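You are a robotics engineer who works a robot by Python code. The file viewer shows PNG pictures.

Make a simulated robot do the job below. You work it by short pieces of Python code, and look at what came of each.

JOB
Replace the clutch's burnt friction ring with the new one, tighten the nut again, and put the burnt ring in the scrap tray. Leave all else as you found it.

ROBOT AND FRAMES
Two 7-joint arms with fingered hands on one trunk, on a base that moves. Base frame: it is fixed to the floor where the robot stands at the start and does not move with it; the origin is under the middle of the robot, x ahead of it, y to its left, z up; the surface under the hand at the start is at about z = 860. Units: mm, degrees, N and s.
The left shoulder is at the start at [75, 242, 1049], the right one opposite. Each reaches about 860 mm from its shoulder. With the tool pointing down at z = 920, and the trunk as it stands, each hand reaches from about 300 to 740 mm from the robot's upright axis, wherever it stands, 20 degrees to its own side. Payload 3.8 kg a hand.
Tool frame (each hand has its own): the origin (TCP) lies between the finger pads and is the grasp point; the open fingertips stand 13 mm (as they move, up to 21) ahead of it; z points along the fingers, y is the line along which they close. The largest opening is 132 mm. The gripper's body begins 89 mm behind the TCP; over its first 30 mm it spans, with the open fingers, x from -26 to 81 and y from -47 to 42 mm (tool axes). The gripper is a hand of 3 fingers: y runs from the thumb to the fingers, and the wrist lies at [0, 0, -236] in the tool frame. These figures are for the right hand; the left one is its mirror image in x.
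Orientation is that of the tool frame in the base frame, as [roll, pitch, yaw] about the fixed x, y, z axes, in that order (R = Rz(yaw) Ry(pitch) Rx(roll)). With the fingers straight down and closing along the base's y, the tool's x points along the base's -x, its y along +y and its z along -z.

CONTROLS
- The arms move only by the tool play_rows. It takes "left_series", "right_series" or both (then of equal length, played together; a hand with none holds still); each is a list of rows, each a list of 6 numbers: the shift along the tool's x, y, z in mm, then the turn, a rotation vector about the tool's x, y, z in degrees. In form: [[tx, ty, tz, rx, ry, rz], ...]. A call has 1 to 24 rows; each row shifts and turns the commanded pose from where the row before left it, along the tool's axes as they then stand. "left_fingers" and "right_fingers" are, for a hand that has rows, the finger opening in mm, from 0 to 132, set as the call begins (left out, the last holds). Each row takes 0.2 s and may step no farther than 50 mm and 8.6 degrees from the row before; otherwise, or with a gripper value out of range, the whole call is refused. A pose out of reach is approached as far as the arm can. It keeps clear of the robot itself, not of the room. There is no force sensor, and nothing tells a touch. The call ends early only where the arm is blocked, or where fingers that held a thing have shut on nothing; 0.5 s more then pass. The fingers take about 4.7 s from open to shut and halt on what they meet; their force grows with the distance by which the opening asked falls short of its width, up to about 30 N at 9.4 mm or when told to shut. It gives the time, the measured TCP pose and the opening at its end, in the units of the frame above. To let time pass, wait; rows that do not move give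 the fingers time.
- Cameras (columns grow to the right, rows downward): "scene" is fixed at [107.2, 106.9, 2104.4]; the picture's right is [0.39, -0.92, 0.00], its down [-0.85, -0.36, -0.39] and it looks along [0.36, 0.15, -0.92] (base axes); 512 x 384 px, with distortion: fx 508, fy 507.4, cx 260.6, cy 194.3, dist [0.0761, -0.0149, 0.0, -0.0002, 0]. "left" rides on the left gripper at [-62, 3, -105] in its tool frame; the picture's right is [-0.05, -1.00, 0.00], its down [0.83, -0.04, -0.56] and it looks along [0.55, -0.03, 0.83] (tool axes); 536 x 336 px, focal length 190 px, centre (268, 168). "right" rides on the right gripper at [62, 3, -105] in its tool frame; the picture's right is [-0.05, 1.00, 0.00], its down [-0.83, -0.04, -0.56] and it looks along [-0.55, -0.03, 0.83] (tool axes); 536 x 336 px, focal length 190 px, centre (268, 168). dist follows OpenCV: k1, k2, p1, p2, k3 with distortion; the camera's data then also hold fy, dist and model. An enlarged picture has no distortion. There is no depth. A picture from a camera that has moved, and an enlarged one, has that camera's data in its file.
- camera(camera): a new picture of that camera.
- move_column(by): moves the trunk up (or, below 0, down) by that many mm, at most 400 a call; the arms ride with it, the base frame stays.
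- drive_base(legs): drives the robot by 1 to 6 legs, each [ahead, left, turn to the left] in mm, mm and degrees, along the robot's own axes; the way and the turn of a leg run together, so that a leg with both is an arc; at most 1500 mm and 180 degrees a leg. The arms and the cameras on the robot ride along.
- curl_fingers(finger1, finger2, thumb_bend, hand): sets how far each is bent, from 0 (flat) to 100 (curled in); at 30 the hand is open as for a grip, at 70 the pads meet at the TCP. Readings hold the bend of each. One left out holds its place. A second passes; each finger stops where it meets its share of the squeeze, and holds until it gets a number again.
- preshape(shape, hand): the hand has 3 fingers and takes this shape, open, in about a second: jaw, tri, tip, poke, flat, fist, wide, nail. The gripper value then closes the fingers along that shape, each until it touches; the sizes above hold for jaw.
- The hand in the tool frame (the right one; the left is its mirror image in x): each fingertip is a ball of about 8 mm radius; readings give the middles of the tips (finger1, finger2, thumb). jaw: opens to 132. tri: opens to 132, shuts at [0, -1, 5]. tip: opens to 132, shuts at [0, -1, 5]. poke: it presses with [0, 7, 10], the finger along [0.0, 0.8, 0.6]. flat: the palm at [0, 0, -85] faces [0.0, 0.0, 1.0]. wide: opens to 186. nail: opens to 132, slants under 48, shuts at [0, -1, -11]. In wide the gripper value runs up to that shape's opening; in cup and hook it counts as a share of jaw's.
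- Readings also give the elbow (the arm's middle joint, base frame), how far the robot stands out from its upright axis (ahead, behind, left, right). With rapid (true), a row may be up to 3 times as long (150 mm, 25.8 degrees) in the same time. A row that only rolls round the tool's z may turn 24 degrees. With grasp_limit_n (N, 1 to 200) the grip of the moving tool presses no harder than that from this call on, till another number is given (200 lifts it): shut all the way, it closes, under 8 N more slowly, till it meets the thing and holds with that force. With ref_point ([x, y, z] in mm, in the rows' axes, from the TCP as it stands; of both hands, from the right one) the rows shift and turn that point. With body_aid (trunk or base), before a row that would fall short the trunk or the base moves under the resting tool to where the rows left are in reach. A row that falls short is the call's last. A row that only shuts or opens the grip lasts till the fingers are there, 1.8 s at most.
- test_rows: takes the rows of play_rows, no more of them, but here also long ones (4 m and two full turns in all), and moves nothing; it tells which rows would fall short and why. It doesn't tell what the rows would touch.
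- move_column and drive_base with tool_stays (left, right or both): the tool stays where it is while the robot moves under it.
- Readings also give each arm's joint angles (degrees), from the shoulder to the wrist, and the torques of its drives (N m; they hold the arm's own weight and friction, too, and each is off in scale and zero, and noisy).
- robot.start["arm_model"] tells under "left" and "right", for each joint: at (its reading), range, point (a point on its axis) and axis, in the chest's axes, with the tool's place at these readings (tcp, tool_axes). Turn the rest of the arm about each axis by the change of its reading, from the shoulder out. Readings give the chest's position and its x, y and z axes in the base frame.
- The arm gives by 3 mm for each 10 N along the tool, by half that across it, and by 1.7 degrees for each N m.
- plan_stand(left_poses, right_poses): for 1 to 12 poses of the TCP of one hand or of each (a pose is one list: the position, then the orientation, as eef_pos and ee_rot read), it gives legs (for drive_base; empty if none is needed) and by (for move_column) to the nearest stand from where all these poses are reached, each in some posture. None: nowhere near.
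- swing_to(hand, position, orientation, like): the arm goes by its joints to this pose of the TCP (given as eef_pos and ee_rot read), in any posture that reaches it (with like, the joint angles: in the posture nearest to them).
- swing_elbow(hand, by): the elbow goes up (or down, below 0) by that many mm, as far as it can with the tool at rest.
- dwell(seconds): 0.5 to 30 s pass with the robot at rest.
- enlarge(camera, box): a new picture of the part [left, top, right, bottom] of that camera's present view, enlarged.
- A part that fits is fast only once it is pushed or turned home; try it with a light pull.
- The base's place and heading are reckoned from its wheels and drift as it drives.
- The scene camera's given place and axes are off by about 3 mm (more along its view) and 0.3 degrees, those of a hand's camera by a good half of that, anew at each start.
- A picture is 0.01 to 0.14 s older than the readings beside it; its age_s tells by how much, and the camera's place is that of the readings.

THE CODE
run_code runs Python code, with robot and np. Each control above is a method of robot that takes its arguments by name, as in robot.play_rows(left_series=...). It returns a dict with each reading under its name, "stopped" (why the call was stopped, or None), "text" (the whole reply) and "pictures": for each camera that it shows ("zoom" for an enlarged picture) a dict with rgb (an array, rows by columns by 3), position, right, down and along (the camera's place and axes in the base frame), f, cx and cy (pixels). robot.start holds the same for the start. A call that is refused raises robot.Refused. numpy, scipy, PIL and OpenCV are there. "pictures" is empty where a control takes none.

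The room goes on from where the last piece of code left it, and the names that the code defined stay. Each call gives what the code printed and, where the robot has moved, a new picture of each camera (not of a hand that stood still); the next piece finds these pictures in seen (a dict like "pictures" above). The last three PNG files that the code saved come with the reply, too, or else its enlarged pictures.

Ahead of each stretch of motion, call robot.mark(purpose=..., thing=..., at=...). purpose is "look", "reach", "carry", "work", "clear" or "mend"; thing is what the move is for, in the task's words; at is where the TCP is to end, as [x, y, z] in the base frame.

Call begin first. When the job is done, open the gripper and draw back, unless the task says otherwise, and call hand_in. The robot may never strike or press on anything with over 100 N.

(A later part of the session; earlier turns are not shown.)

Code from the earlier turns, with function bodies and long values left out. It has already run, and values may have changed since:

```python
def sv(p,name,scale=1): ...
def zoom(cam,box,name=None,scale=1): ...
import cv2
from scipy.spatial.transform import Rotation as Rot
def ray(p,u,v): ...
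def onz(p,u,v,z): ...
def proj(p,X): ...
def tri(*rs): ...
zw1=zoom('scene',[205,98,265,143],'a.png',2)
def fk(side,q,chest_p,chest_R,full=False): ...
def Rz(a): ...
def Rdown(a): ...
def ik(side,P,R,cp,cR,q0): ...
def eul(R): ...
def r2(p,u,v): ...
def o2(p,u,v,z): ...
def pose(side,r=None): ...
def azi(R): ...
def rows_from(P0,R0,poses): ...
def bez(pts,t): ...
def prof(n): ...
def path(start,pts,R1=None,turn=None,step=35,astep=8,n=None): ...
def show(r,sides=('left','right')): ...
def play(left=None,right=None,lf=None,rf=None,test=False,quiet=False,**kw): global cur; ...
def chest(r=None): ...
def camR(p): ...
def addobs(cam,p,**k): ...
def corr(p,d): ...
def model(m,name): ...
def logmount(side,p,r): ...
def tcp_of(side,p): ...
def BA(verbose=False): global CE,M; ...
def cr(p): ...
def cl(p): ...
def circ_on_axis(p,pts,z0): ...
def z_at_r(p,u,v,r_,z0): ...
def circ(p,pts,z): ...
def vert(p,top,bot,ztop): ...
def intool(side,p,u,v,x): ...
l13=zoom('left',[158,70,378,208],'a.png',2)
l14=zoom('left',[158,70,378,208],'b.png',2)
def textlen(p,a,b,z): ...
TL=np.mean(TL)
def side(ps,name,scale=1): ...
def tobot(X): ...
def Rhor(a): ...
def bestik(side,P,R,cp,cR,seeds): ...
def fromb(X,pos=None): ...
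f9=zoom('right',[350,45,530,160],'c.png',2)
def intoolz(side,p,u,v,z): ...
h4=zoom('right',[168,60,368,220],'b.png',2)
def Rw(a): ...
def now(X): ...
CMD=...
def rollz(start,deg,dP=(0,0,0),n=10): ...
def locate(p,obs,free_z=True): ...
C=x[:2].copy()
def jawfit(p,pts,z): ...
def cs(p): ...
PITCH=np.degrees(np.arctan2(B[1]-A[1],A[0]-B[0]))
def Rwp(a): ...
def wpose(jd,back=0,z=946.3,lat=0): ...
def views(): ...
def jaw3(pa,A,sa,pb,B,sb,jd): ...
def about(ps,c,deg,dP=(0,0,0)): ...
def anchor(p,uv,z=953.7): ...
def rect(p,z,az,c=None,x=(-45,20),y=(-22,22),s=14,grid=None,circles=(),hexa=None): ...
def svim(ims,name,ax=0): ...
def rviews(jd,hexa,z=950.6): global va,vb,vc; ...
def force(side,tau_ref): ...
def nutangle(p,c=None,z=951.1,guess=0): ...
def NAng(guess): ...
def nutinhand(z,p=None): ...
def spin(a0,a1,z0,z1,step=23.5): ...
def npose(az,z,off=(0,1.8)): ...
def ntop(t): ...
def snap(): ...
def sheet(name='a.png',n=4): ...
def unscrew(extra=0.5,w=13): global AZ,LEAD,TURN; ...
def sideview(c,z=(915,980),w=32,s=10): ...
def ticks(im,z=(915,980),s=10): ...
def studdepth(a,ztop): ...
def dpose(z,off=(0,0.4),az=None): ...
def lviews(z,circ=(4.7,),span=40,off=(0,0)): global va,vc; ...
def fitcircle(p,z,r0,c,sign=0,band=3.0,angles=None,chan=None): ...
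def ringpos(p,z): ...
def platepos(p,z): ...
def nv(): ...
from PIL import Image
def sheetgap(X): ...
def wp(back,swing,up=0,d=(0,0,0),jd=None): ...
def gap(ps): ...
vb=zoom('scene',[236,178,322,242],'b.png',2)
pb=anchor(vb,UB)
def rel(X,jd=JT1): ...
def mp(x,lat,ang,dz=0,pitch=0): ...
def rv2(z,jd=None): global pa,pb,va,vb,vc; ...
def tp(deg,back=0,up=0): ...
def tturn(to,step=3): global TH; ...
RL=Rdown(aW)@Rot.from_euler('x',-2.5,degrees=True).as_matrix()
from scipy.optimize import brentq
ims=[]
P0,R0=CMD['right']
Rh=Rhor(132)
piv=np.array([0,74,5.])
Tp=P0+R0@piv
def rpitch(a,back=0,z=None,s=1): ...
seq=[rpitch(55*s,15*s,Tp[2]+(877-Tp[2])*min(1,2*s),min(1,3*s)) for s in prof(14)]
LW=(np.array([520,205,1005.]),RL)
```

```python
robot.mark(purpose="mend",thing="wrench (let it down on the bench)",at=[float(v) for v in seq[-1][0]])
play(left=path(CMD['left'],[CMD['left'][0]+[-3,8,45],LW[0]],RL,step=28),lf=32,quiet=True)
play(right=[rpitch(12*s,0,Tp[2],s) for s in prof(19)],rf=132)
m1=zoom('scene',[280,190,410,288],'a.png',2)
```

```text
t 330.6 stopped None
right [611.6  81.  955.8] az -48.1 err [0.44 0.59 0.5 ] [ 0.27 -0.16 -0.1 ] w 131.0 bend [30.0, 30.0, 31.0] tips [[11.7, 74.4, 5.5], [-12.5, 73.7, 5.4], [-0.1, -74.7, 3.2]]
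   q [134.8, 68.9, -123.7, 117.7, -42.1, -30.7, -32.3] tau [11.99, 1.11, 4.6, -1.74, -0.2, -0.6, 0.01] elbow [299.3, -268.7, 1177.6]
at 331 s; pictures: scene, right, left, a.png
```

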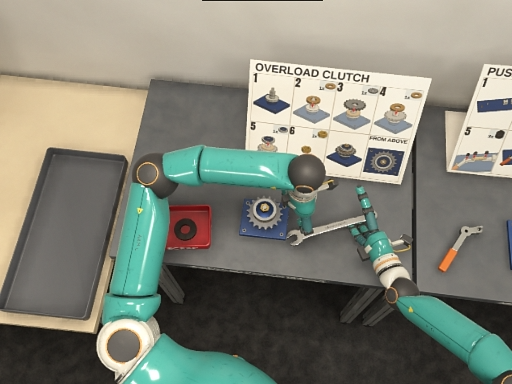

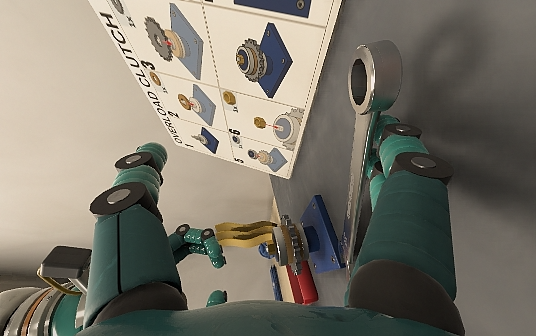

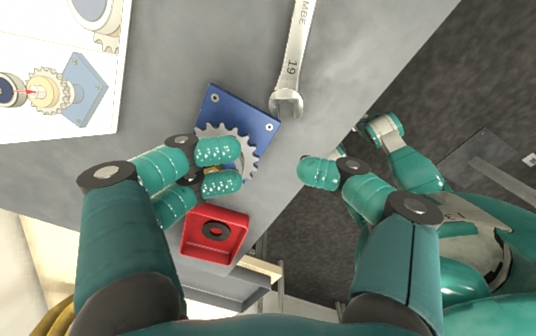

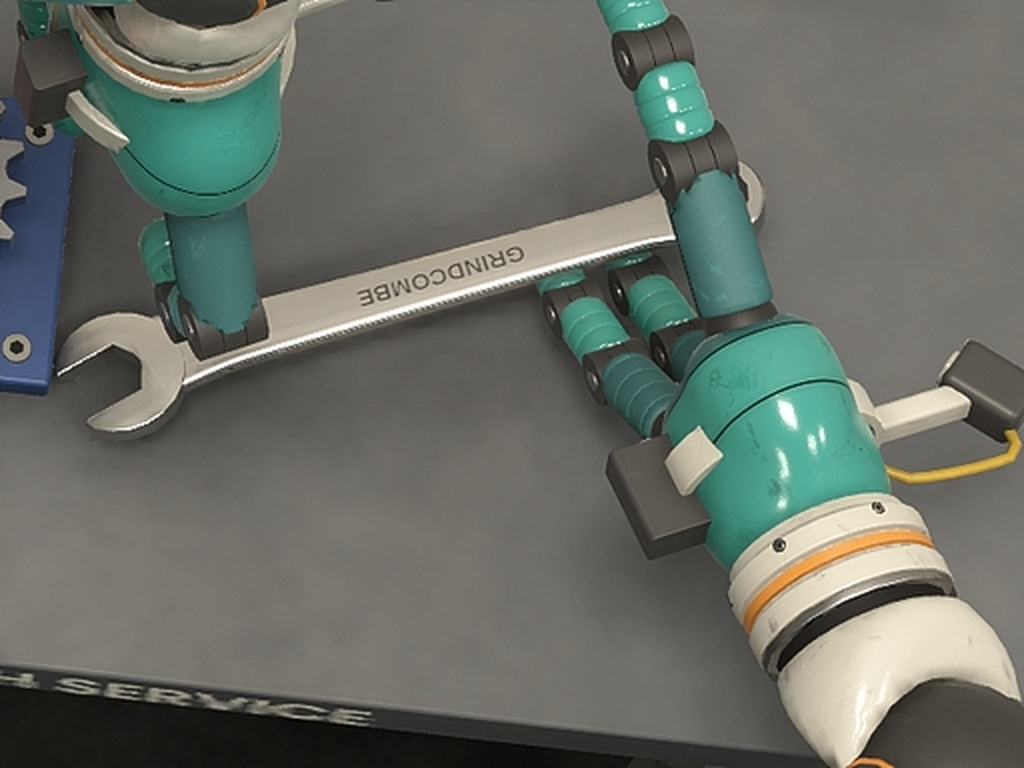

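```python
seq=[rpitch(13,0,879),rpitch(14.5,0,876),rpitch(17,1,874.5),rpitch(21,4,874.5),rpitch(25,9,874.5),rpitch(28,16,874.5),rpitch(30,24,874.5),rpitch(31,30,875)]
play(right=seq)
m1=zoom('scene',[280,190,410,288],'a.png',2)
```

```text
t 332.8 stopped None
right [605.5  77.  941.5] az -47.8 err [-0.71  1.05  0.49] [ 0.21 -0.08  0.2 ] w 131.0 bend [30.0, 30.0, 31.0] tips [[11.7, 74.4, 5.5], [-11.9, 73.1, 7.0], [-0.1, -74.7, 3.2]]
   q [153.0, 62.0, -137.8, 114.6, -22.9, -13.2, -35.8] tau [11.19, 0.67, 3.22, -2.07, 0.06, -0.62, -0.03] elbow [293.9, -226.0, 1246.9]
at 333 s; pictures: scene, right, a.png
```

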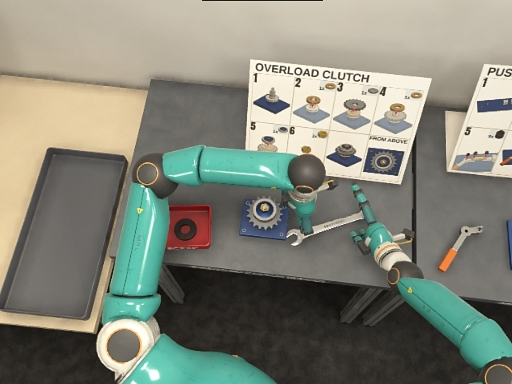

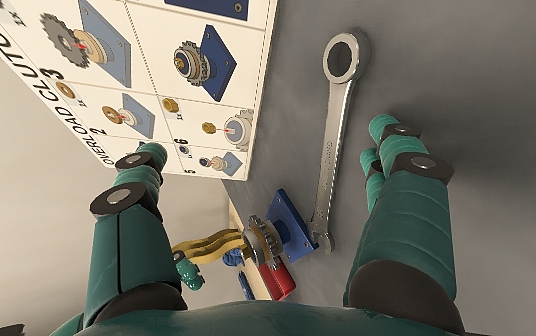

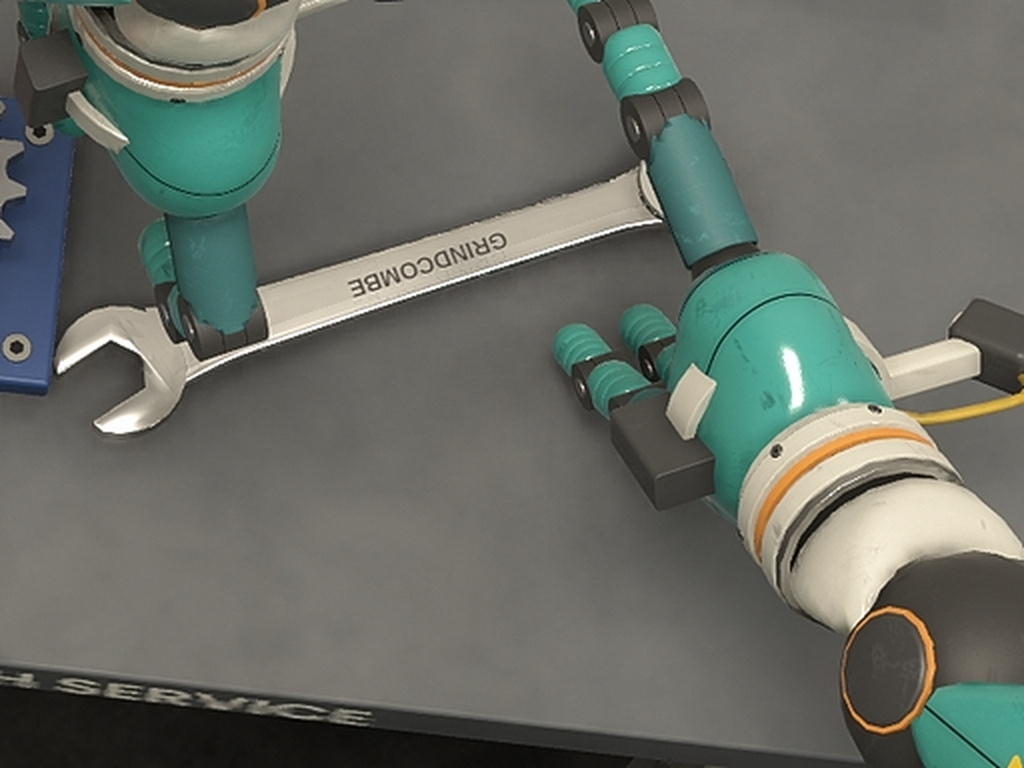

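```python
for k,g_,e_ in [('l12',(284,78),(274,291)),('l13',(288,79),(276,292)),('l14',(285,75),(273,284)),('l15',(289,75),(277,287)),('f8',(291,80),(277,286))]:
    p=globals()[k];P,R=tcp_of('left',p);g2=2*np.array(g_);e2=2*np.array(e_)
    zt=brentq(lambda z:textlen(p,g2,e2,z)-TL,P[2]-50,P[2]+50)
    print(k,P[2].round(1),round(zt,1),R.T@(o2(cl(p),*g2,zt)-P),R.T@(o2(cl(p),*e2,zt)-P))
m1a=dict(m1);m1a['position']=pb['position']
Gs=o2(m1a,507,238,869);Es=o2(m1a,351,291,869);print(Gs,Es,np.linalg.norm(Gs-Es))
e1=o2(m1a,272,313,868);e2=o2(m1a,600,206,868);dW=(e1-e2)/np.linalg.norm(e1-e2);aW=np.degrees(np.arctan2(dW[1],dW[0]));print(aW,Es-17*dW)
m2=zoom('left',[230,0,390,100],'b.png',2)
```

```text
l12 856.5 867.9 [-38.99  -0.76 -11.45] [ 16.34  -1.91 -11.44]
l13 856.4 868.0 [-38.89  -1.56 -11.68] [ 16.45  -2.44 -11.71]
l14 868.9 877.1 [-38.78  -1.04  -8.3 ] [16.56 -1.65 -8.29]
l15 888.8 898.7 [-39.24  -1.78  -9.97] [ 16.1   -2.7  -10.05]
f8 18.5 26.1 [-37.69  -2.38  -7.72] [17.65 -2.81 -7.74]
[601.04  94.29 869.  ] [563.59 135.29 869.  ] 55.52149365326075
131.70762692197673 [574.91 122.59 869.  ]
at 333 s; pictures: b.png
```

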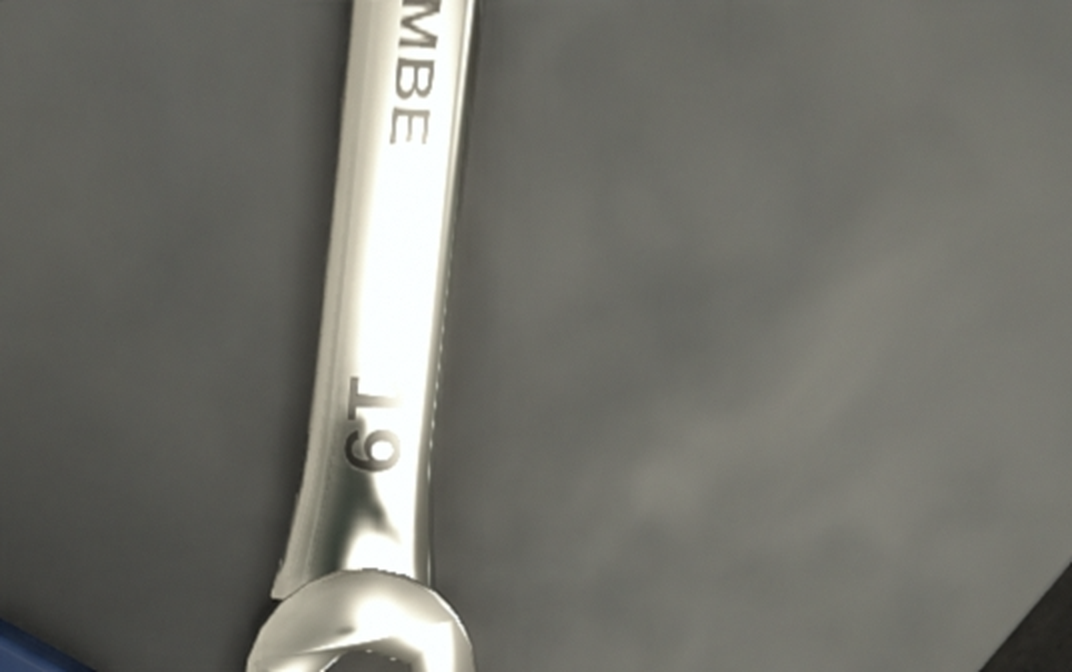

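```python
El=o2(cl(m2),408,145,868.5);print('left view E',El,'19',o2(cl(m2),372,425,868.5))
G=El-17*dW
RL=Rdown(aW)@Rot.from_euler('x',-2.5,degrees=True).as_matrix()
PL=np.r_[G[:2],876]+Rdown(aW)@np.array([0,1.5,0])+[-2,2.3,0]
RB=(np.array([540,-80,1015.]),CMD['right'][1])
rp=path(CMD['right'],[CMD['right'][0]+[-20,-35,35],RB[0]],step=32)
lp=[CMD['left']]*3+path(CMD['left'],[PL+[-12,18,110],PL+[0,0,45],PL],RL,step=26)
t=play(lp,rp,test=True)
if 'every row is in reach' in t['text']:
    robot.mark(purpose="mend",thing="wrench (pick it up from the bench)",at=[float(PL[0]),float(PL[1]),857])
    play(lp,rp)
    n1=zoom('left',[158,80,378,218],'a.png',2)
```

```text
left view E [566.78 137.12 868.5 ] 19 [542.67 165.79 868.5 ]
right hand would fall short: row 7 (row 7: joint 7 at its end (1 is at the shoulder); short by 23.0 mm and 1.0 degrees; another posture of the arm reaches the last pose; with body_aid the robot looks for a place from which the rows are in reach)
left fingertips at the last pose, as now bent (base frame): [[603.0, 134.0, 888.0], [587.0, 152.0, 888.0], [559.0, 110.0, 887.0]]
right fingertips at the last pose, as now bent (base frame): [[524.0, -110.0, 949.0], [509.0, -92.0, 950.0], [572.0, -51.0, 1078.0]]
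at 333 s; pictures: scene
```

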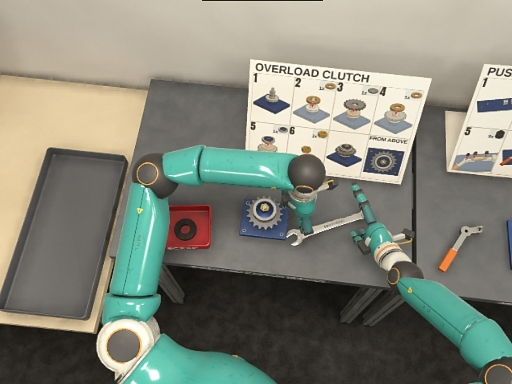

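```python
RB=(np.array([570,-65,1000.]),Rz(-10)@rpitch(16)[1])
rp=path(CMD['right'],[CMD['right'][0]+[-16,-30,32],RB[0]],RB[1],step=28)
t=play(lp,rp,test=True)
if 'every row is in reach' in t['text']:
    robot.mark(purpose="mend",thing="wrench (pick it up from the bench)",at=[float(PL[0]),float(PL[1]),857])
    play(lp,rp)
    n1=zoom('left',[158,80,378,218],'a.png',2)
```

```text
every row is in reach
left fingertips at the last pose, as now bent (base frame): [[603.0, 134.0, 888.0], [587.0, 152.0, 888.0], [559.0, 110.0, 887.0]]
right fingertips at the last pose, as now bent (base frame): [[564.0, -82.0, 928.0], [552.0, -61.0, 928.0], [591.0, -51.0, 1071.0]]
t 335.6 stopped None
left [577.2 127.7 875.9] az 131.8 err [-0.01 -0.03 -0.1 ] [0.3  0.27 0.09] w 31.7 bend [65.0, 65.0, 49.0] tips [[-11.4, 24.2, -11.5], [12.1, 23.6, -11.2], [0.3, -25.2, -12.0]]
   q [124.5, 36.2, -83.4, 73.9, -81.0, 88.1, -68.5] tau [12.94, 7.38, 6.19, -0.7, 0.02, 0.05, -0.01] elbow [441.7, 390.6, 1123.5]
right [ 569.7  -64.  1001.5] az -58.1 err [-0.3  1.   1.5] [-0.19  0.12 -0.1 ] w 131.0 bend [30.0, 30.0, 31.0] tips [[11.7, 74.4, 5.5], [-11.9, 73.1, 7.0], [-0.1, -74.7, 3.2]]
   q [144.1, 98.5, -126.0, 127.6, -14.3, -13.4, -64.2] tau [6.89, -0.67, 4.62, -0.38, -0.08, -0.22, -0.02] elbow [160.6, -360.0, 1171.9]
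at 336 s; pictures: scene, right, left, a.png
```

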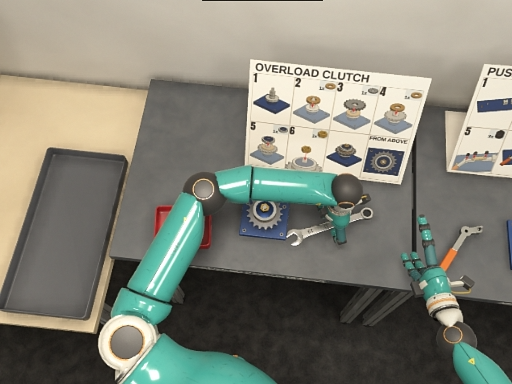

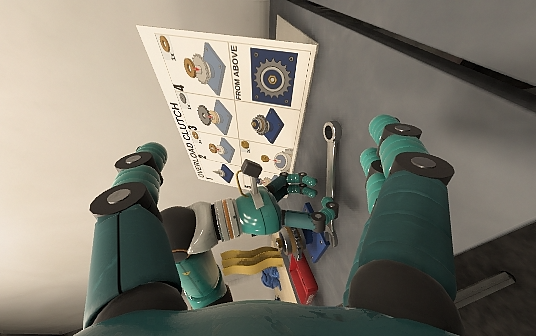

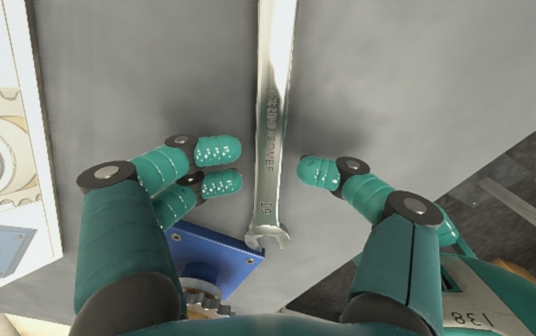

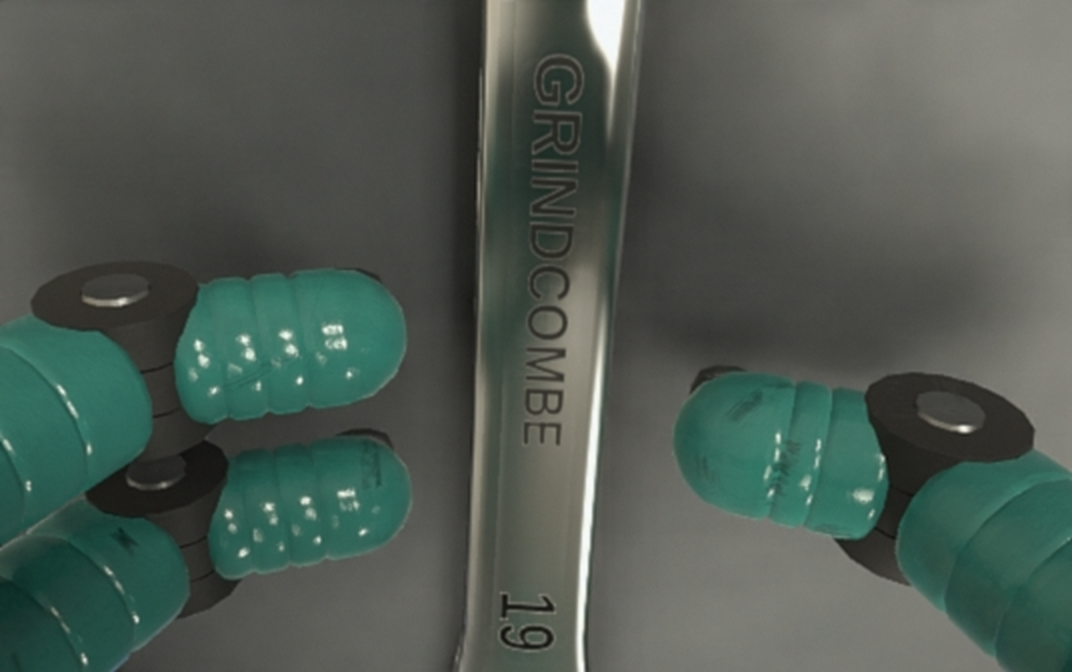

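```python
def win(p,g2,e2):
    P,R=tcp_of('left',p);zt=brentq(lambda z:textlen(p,g2,e2,z)-TL,P[2]-50,P[2]+50)
    G_,E_=o2(cl(p),*g2,zt),o2(cl(p),*e2,zt);print('tcp',P,'top',round(zt,1),'G',R.T@(G_-P),'E',R.T@(E_-P));return P,E_
Pl,E_=win(n1,(559,54),(541,447))
Pt=E_-RL@np.array([17,-1.2,-11.4]);d=Pt-Pl;print(d)
Pc=np.r_[CMD['left'][0][:2]+d[:2],857.0]
play(left=path(CMD['left'],[Pc+[0,0,7],Pc],step=7))
n1=zoom('left',[158,80,378,218],'a.png',2);n2=zoom('right',[280,165,370,228],'b.png',2)
```

```text
tcp [576.41 127.04 875.25] top 868.6 G [-40.25  -0.02   6.49] E [15.09 -0.85  6.71]
[  2.09  -0.65 -18.01]
t 336.7 stopped None
left [578.4 126.6 858.4] az 131.8 err [-0.9  -0.48  1.4 ] [0.22 0.2  0.09] w 31.7 bend [65.0, 65.0, 49.0] tips [[-11.4, 24.2, -11.5], [12.1, 23.6, -11.2], [0.3, -25.2, -12.0]]
   q [122.9, 35.6, -84.0, 73.7, -82.2, 86.5, -68.5] tau [12.1, 6.83, 5.9, -0.52, -0.01, 0.01, -0.02] elbow [441.8, 386.6, 1112.1]
at 337 s; pictures: scene, left, a.png, b.png
```

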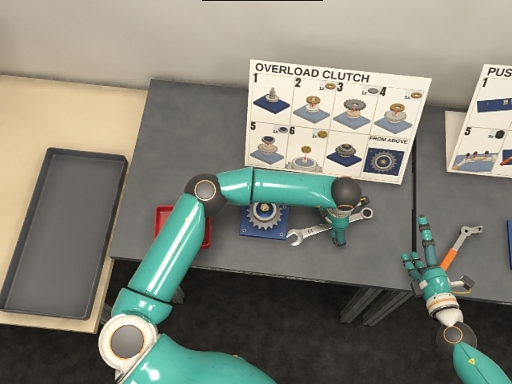

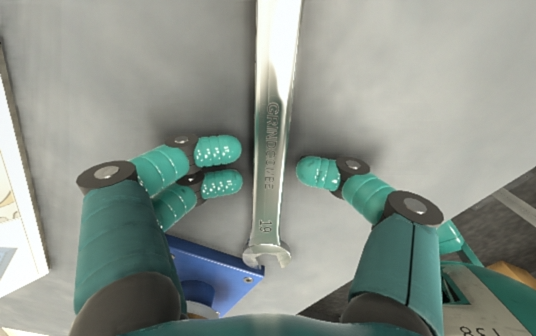

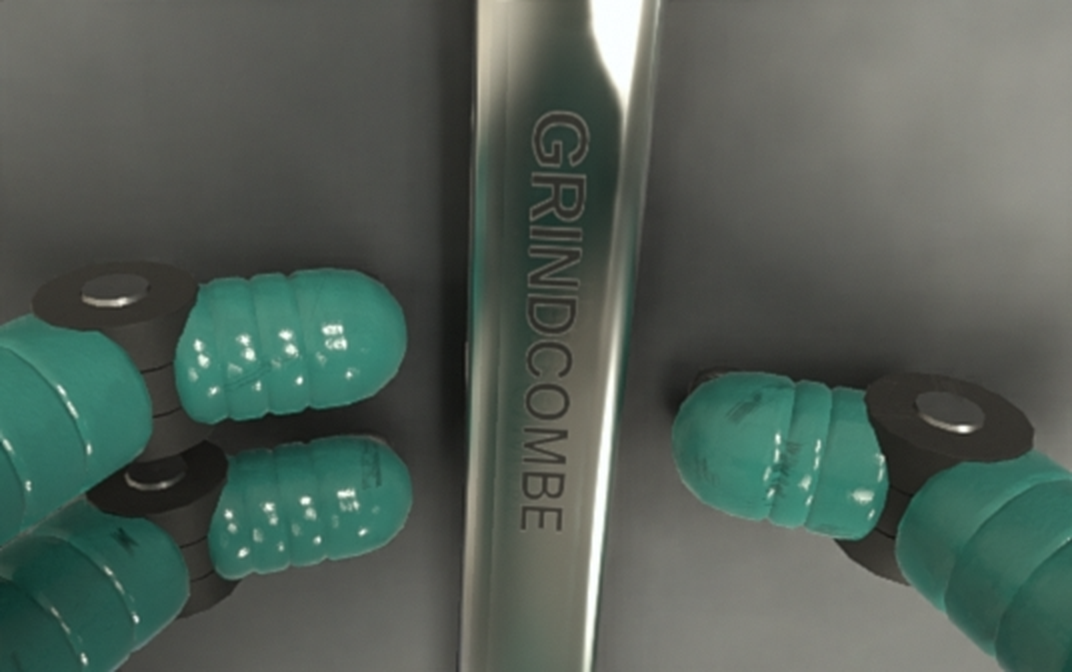

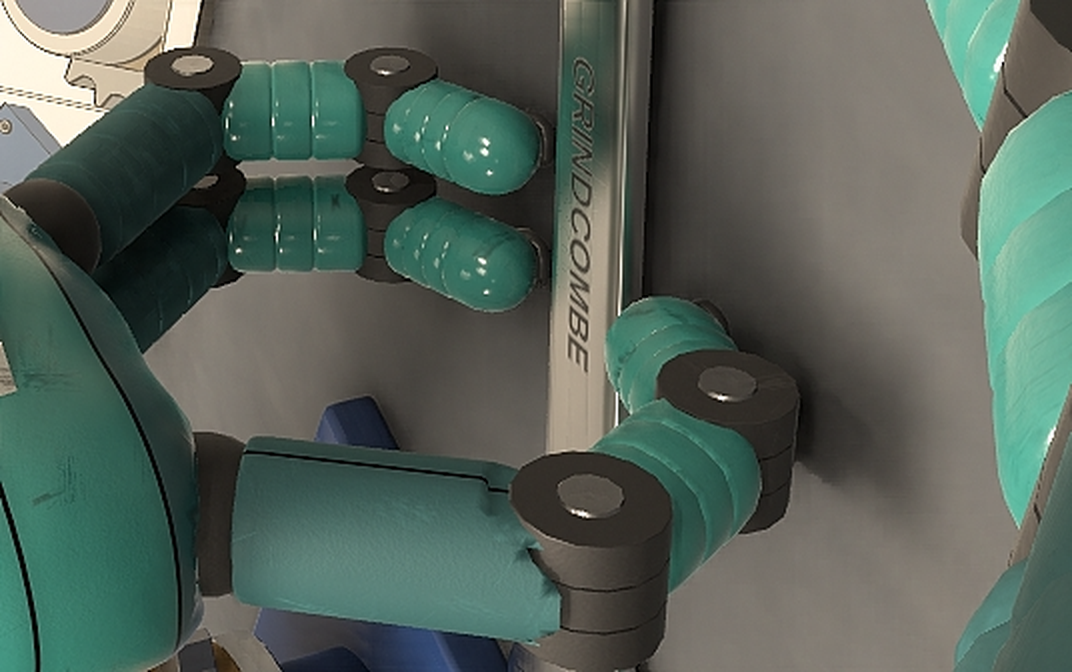

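```python
Pl,E_=win(n1,(562,110),(541,533))
Pt=E_-RL@np.array([17,-1.2,-11.4]);d=Pt-Pl;print(d)
d[:2]=np.clip(d[:2],-2,2);d[2]=np.clip(d[2]-.7,-3,-1.5)
play(left=[(CMD['left'][0]+d,RL)])
play(left=[CMD['left']],lf=0,grasp_limit_n=8)
n1=zoom('left',[158,80,378,218],'a.png',2);n2=zoom('right',[280,165,370,228],'b.png',2);sv(l13,'c.png',2)
```

```text
tcp [579.29 126.6  858.64] top 869.7 G [-38.66  -0.19 -11.26] E [ 16.68  -0.99 -11.04]
[ 0.44 -0.09 -0.27]
t 337.1 stopped None
left [578.8 126.7 857.9] az 131.5 err [-0.94 -0.28  2.4 ] [ 0.09  0.35 -0.21] w 32.2 bend [65.0, 65.0, 49.0] tips [[-11.4, 24.2, -11.5], [12.1, 23.6, -11.2], [0.3, -25.2, -12.0]]
   q [122.8, 35.6, -84.0, 73.5, -82.2, 86.4, -68.7] tau [11.47, 6.2, 5.09, -1.12, -0.16, -0.03, -0.11] elbow [440.3, 387.3, 1112.7]
t 338.6 stopped None
left [579.7 126.8 856.9] az 131.7 err [-0.04 -0.18  1.4 ] [ 0.01  0.14 -0.01] w 14.6 bend [72.0, 72.0, 53.0] tips [[-12.6, 13.5, -10.4], [12.0, 13.7, -11.5], [-0.1, -17.8, -12.0]]
   q [122.8, 35.5, -84.0, 73.5, -82.2, 86.4, -68.7] tau [12.12, 6.06, 4.99, -0.96, -0.01, 0.12, -0.1] elbow [440.3, 387.3, 1112.7]
at 339 s; pictures: scene, left, a.png, b.png, c.png
```

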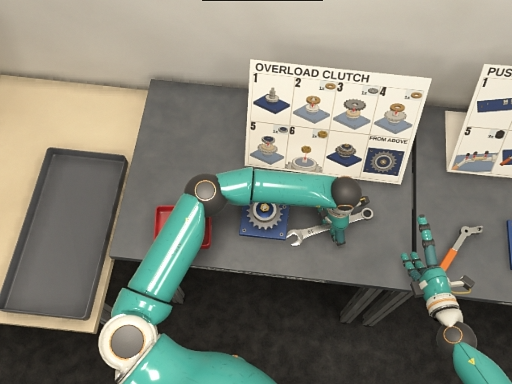

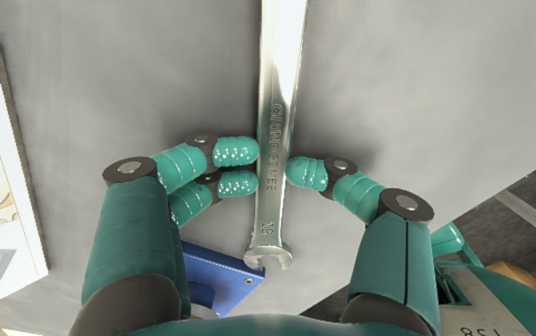

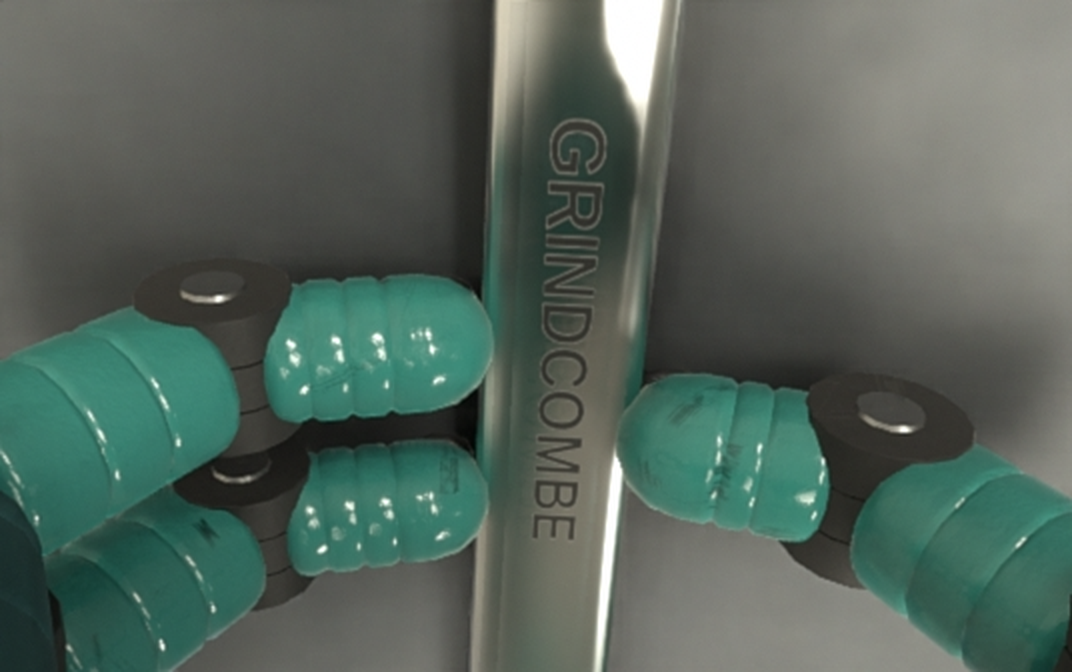

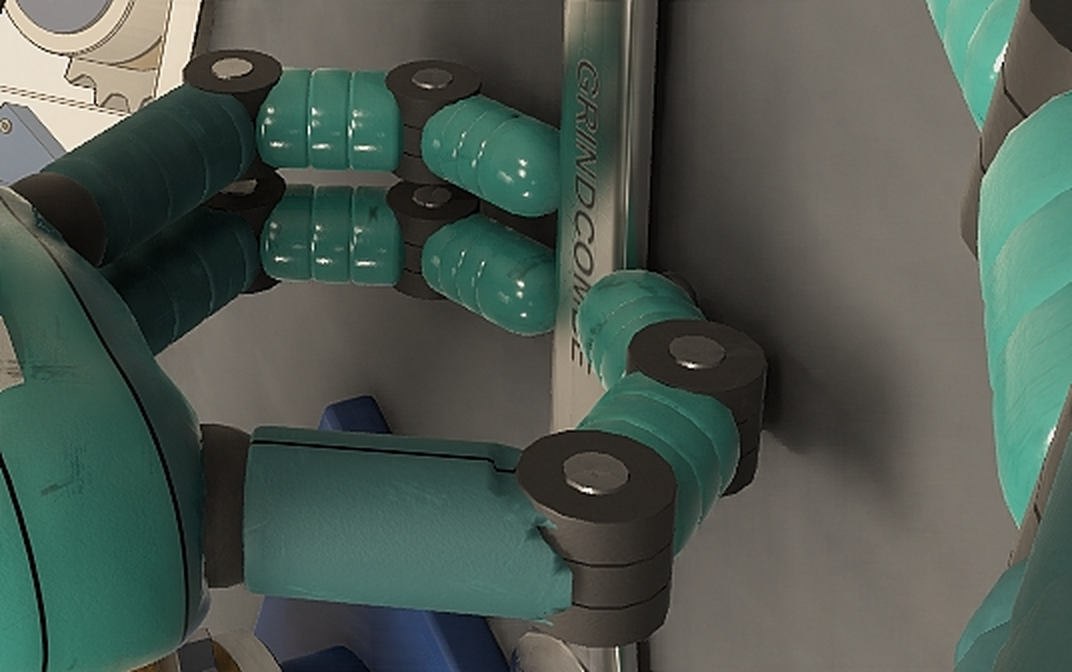

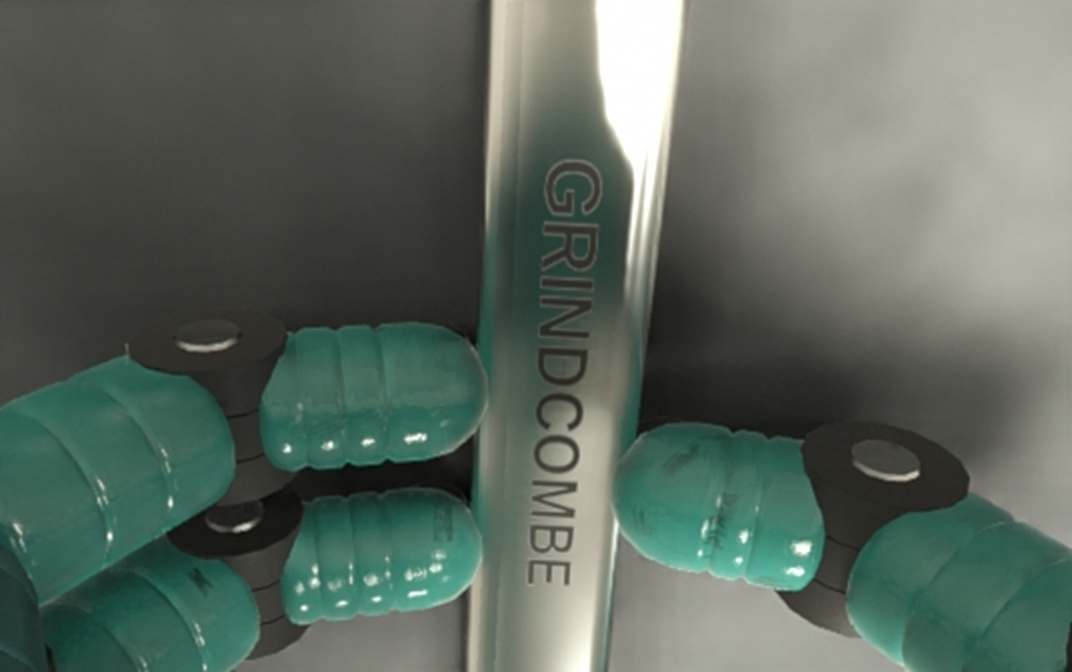

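```python
robot.mark(purpose="carry",thing="wrench, back to its place",at=[684,499,859])
P=CMD['left'][0]
play(left=[(P+[0,0,dz]-b*dW,RL) for dz,b in((3,0),(7,0),(12,1),(16,3),(18,4))])
n1=zoom('left',[158,70,378,208],'a.png',2);n2=zoom('right',[250,110,410,260],'b.png',2);sv(l14,'c.png',2)
```

```text
t 340.0 stopped None
left [582.4 123.1 873.5] az 131.7 err [-0.  -0.9  0. ] [ 0.01  0.14 -0.01] w 11.5 bend [72.0, 72.0, 54.0] tips [[-12.1, 12.1, -10.5], [11.7, 13.3, -10.5], [0.5, -18.1, -11.5]]
   q [124.3, 34.9, -83.3, 71.6, -81.3, 88.1, -69.5] tau [13.84, 6.4, 6.41, -1.14, 0.02, 0.1, -0.14] elbow [439.1, 381.4, 1120.4]
at 340 s; pictures: scene, left, a.png, b.png, c.png
```

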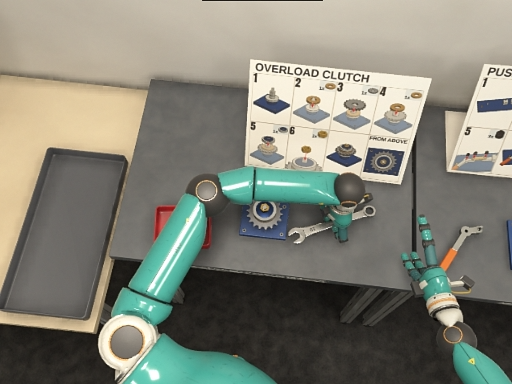

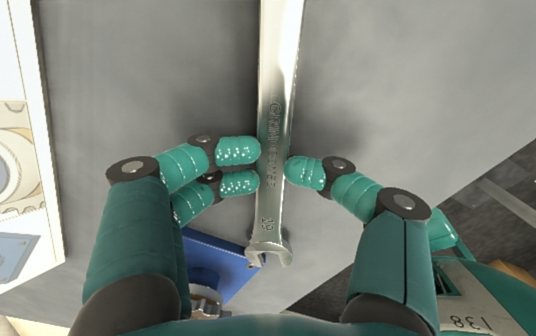

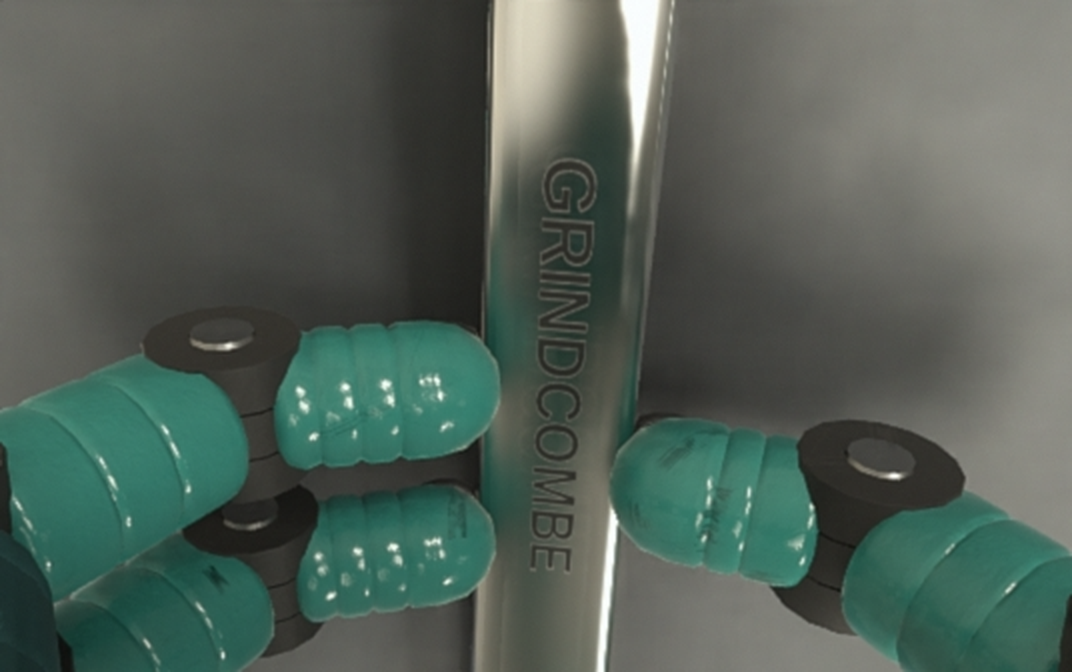

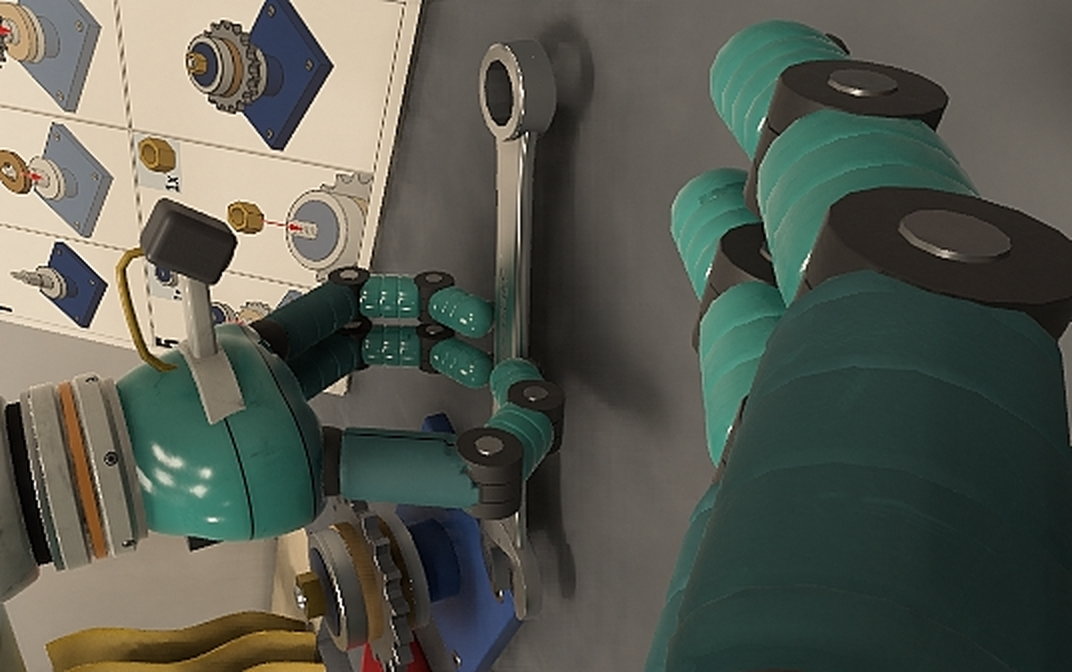

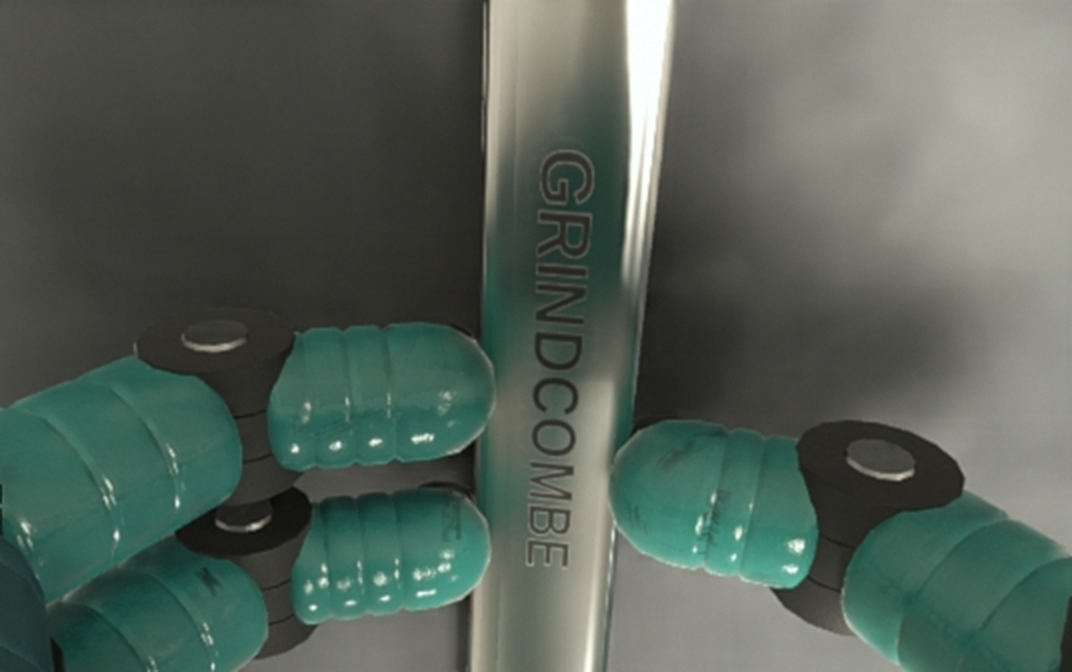

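```python
RH=Rdown(176.7)@Rot.from_euler('x',-2.5,degrees=True).as_matrix()
HOME=np.array([683.,500.,880.])
P=CMD['left'][0]
lp=path(CMD['left'],[P+[8,0,130],np.array([590,250,1010.]),np.array([560,440,985.]),np.array([620,515,975.]),HOME+[0,0,45],HOME],RH,step=17)
wpts=[(x,y,0) for x in np.linspace(-116,116,13) for y in(-18,18)];hpts=[(x,y,z) for x in(-90,30) for y in(-25,25) for z in(-90,-140,-240)]+[(x,y,z) for x in(-25,25) for y in(-62,62) for z in(-20,-60)]
def clear(ps):
    X=ps[0]+np.array(wpts+hpts)@ps[1].T
    sh=np.maximum((np.array([sheetgap(x) for x in X])-10.3)*.86,(X-np.array([645,397,0]))@np.array([-.264,.965,0]))
    r=np.linalg.norm(X[:,:2]-C,axis=1);cc=np.min([np.maximum(r-a,X[:,2]-b) for a,b in((52,920),(32,942),(12,954))],0)
    return round(sh.min()),round(cc.min())
print(len(lp))
for ps in lp: print(ps[0].round(),round(azi(ps[1])),clear(ps))
t=play(left=lp+[(HOME-[0,0,22],RH)],test=True)
s0=robot.start['pictures']['scene'];print('home in the fixed camera, anchored:',o2(zw1,0,0,866)*0+onz(s0,200.5,171.5,869)+pb['position']-np.array(vb['position']),onz(s0,234,113,872)+pb['position']-np.array(vb['position']))
```

```text
33
[583. 124. 879.] 132 (62, 11)
[584. 125. 893.] 133 (66, 12)
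[585. 129. 910.] 135 (71, 10)
[585. 135. 925.] 136 (74, 6)
[586. 145. 939.] 138 (77, 19)
[586. 156. 951.] 139 (78, 10)
[586. 170. 960.] 141 (78, 19)
[586. 185. 968.] 142 (76, 15)
[586. 200. 974.] 143 (74, 20)
[586. 216. 978.] 145 (71, 25)
[586. 233. 982.] 146 (67, 27)
[586. 249. 984.] 148 (63, 29)
[587. 266. 986.] 149 (58, 31)
[587. 282. 987.] 151 (53, 32)
[588. 299. 987.] 152 (47, 32)
[589. 315. 987.] 153 (41, 32)
[590. 332. 987.] 155 (35, 40)
[592. 349. 985.] 156 (28, 43)
[594. 365. 984.] 158 (20, 47)
[597. 381. 982.] 159 (12, 45)
[600. 397. 979.] 161 (3, 54)
[604. 413. 976.] 162 (-7, 52)
[609. 429. 972.] 164 (-6, 68)
[615. 444. 968.] 165 (-14, 65)
[622. 458. 962.] 166 (-7, 79)
[630. 471. 955.] 168 (5, 93)
[639. 482. 947.] 169 (16, 107)
[650. 491. 938.] 171 (22, 119)
[661. 497. 927.] 172 (24, 130)
[671. 500. 914.] 174 (23, 139)
[679. 500. 899.] 175 (22, 145)
[683. 500. 886.] 176 (20, 147)
[683. 500. 880.] 177 (20, 148)
every row is in reach
left fingertips at the last pose, as now bent (base frame): [[696.0, 511.0, 869.0], [672.0, 513.0, 869.0], [682.0, 481.0, 869.0]]
home in the fixed camera, anchored: [582.79 496.3  869.  ] [783.96 487.39 872.  ]
at 340 s; pictures: scene
```

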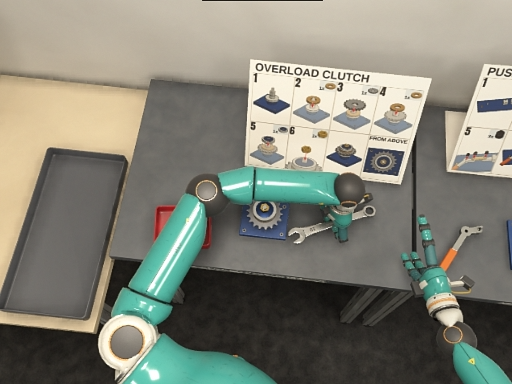

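```python
HOME=np.array([683.,498.,878.])
lp=path(CMD['left'],[P+[14,-16,120],P+[5,10,135],np.array([560,290,985.]),np.array([500,450,985.]),np.array([560,535,965.]),HOME+[-15,8,60],HOME],RH,step=17)
cc=np.array([clear(ps) for ps in lp]);print(len(lp),cc.T);print([tuple(ps[0].round()) for ps in lp[::3]])
t=play(left=lp,test=True)
if cc[:,0].min()>=17 and cc[:,1].min()>=11 and 'every row is in reach' in t['text']:
    play(left=lp)
    n1=zoom('left',[158,70,378,208],'a.png',2)
```

```text
36 [[ 62  66  72  77  83  87  90  90  90  89  87  84  81  78  75  71  67  62  57  51  44  37  29  20  19  12  16  26  34  39  37  33  28  23  19  18]
 [ 12  15  17  18  24  30  28  30  27  30  32  32  32  32  32  31  30  29  38  38  42  44  49  56  64  68  82  93 105 115 124 131 138 143 146 146]]
[(np.float64(583.0), np.float64(123.0), np.float64(879.0)), (np.float64(587.0), np.float64(122.0), np.float64(927.0)), (np.float64(585.0), np.float64(147.0), np.float64(969.0)), (np.float64(576.0), np.float64(195.0), np.float64(984.0)), (np.float64(567.0), np.float64(244.0), np.float64(987.0)), (np.float64(561.0), np.float64(295.0), np.float64(986.0)), (np.float64(557.0), np.float64(345.0), np.float64(982.0)), (np.float64(559.0), np.float64(395.0), np.float64(976.0)), (np.float64(570.0), np.float64(444.0), np.float64(967.0)), (np.float64(596.0), np.float64(484.0), np.float64(952.0)), (np.float64(637.0), np.float64(503.0), np.float64(929.0)), (np.float64(674.0), np.float64(501.0), np.float64(896.0))]
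every row is in reach
left fingertips at the last pose, as now bent (base frame): [[696.0, 509.0, 888.0], [672.0, 511.0, 888.0], [682.0, 479.0, 889.0]]
at 340 s; pictures: scene
```

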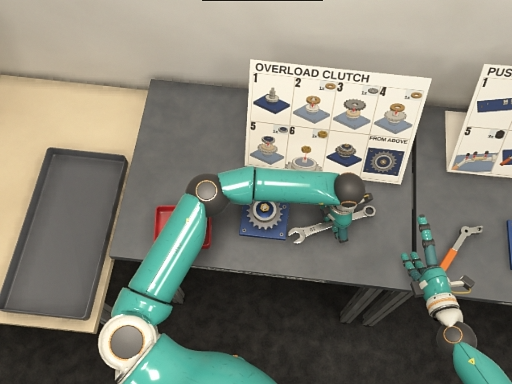

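```python
lp=path(CMD['left'],[P+[14,-16,120],P+[5,10,135],np.array([560,290,980.]),np.array([475,455,990.]),np.array([540,548,975.]),HOME+[-15,10,60],HOME],RH,step=18)
cc=np.array([clear(ps) for ps in lp]);print(len(lp),cc.min(0))
t=play(left=lp,test=True)
if cc[:,0].min()>=17 and cc[:,1].min()>=11 and 'every row is in reach' in t['text']:
    play(left=lp)
    n1=zoom('left',[158,70,378,208],'a.png',2)
```

```text
35 [18 12]
every row is in reach
left fingertips at the last pose, as now bent (base frame): [[696.0, 509.0, 889.0], [672.0, 511.0, 889.0], [682.0, 479.0, 889.0]]
t 347.7 stopped None
left [683.8 496.4 878.4] az 176.6 err [ 0.8 -1.6  0.4] [ 0.11  0.19 -0.1 ] w 11.4 bend [72.0, 72.0, 54.0] tips [[-12.1, 12.1, -10.5], [11.7, 13.3, -10.5], [0.5, -18.1, -11.5]]
   q [115.3, 68.3, -84.8, 58.8, -80.7, 89.5, -72.0] tau [12.09, 8.05, 5.67, -0.69, -0.08, 0.0, -0.03] elbow [394.6, 567.5, 1116.6]
at 348 s; pictures: scene, left, a.png
```

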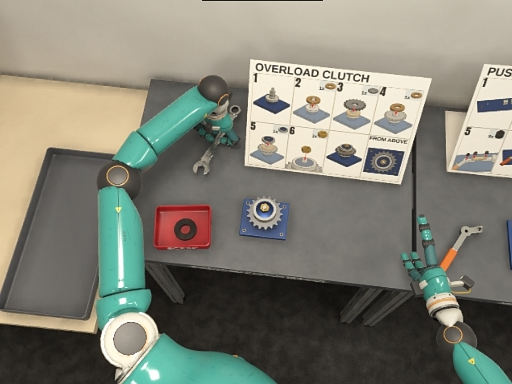

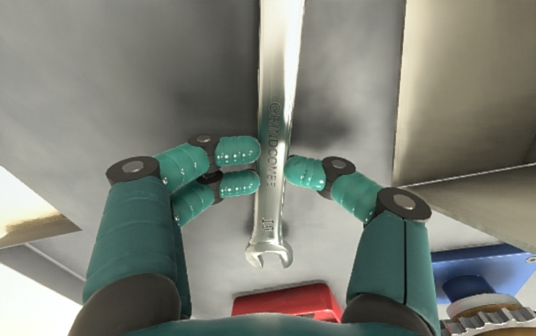

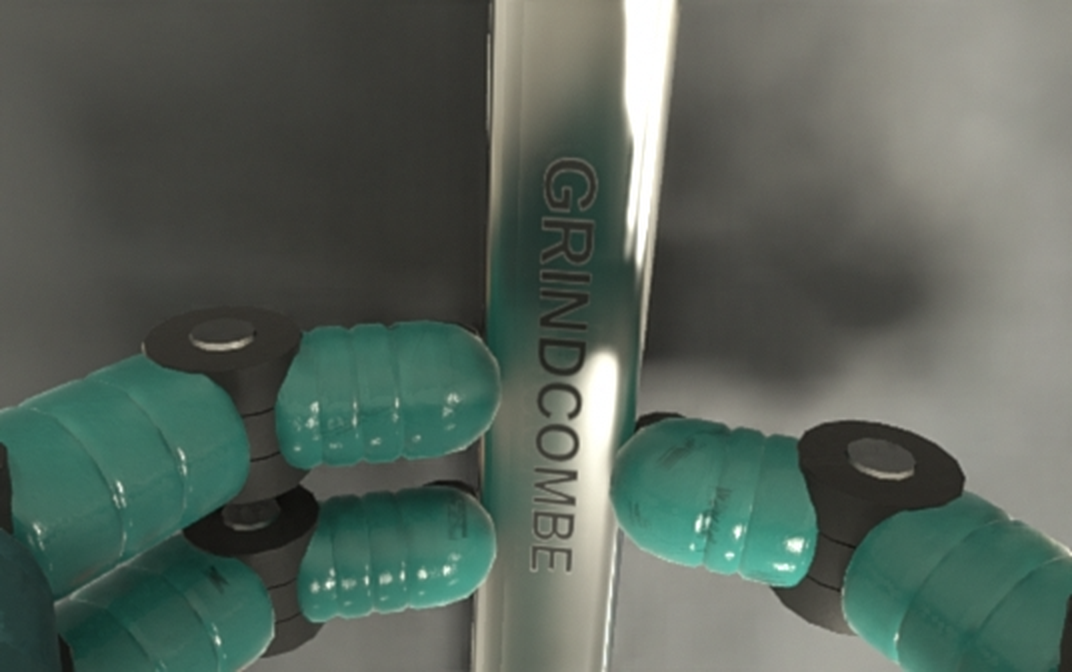

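```python
play(left=[(np.r_[HOME[:2],z],RH) for z in(874,868.5,864,861,859.3)],quiet=True)
robot.mark(purpose="clear",thing="wrench",at=[500,560,1030])
play(left=[CMD['left']],lf=38)
n1=zoom('left',[158,70,378,208],'a.png',2)
```

```text
t 350.6 stopped None
left [683.8 499.  860.5] az 176.5 err [0.8 1.  1.2] [-0.01 -0.1  -0.2 ] w 34.7 bend [63.0, 62.0, 45.0] tips [[-12.0, 26.6, -10.4], [12.0, 27.1, -10.3], [0.3, -28.3, -10.9]]
   q [113.4, 68.1, -84.8, 59.2, -81.0, 87.5, -71.8] tau [11.75, 7.41, 5.24, -0.93, 0.0, 0.0, -0.1] elbow [395.7, 570.6, 1107.4]
at 351 s; pictures: scene, left, a.png
```

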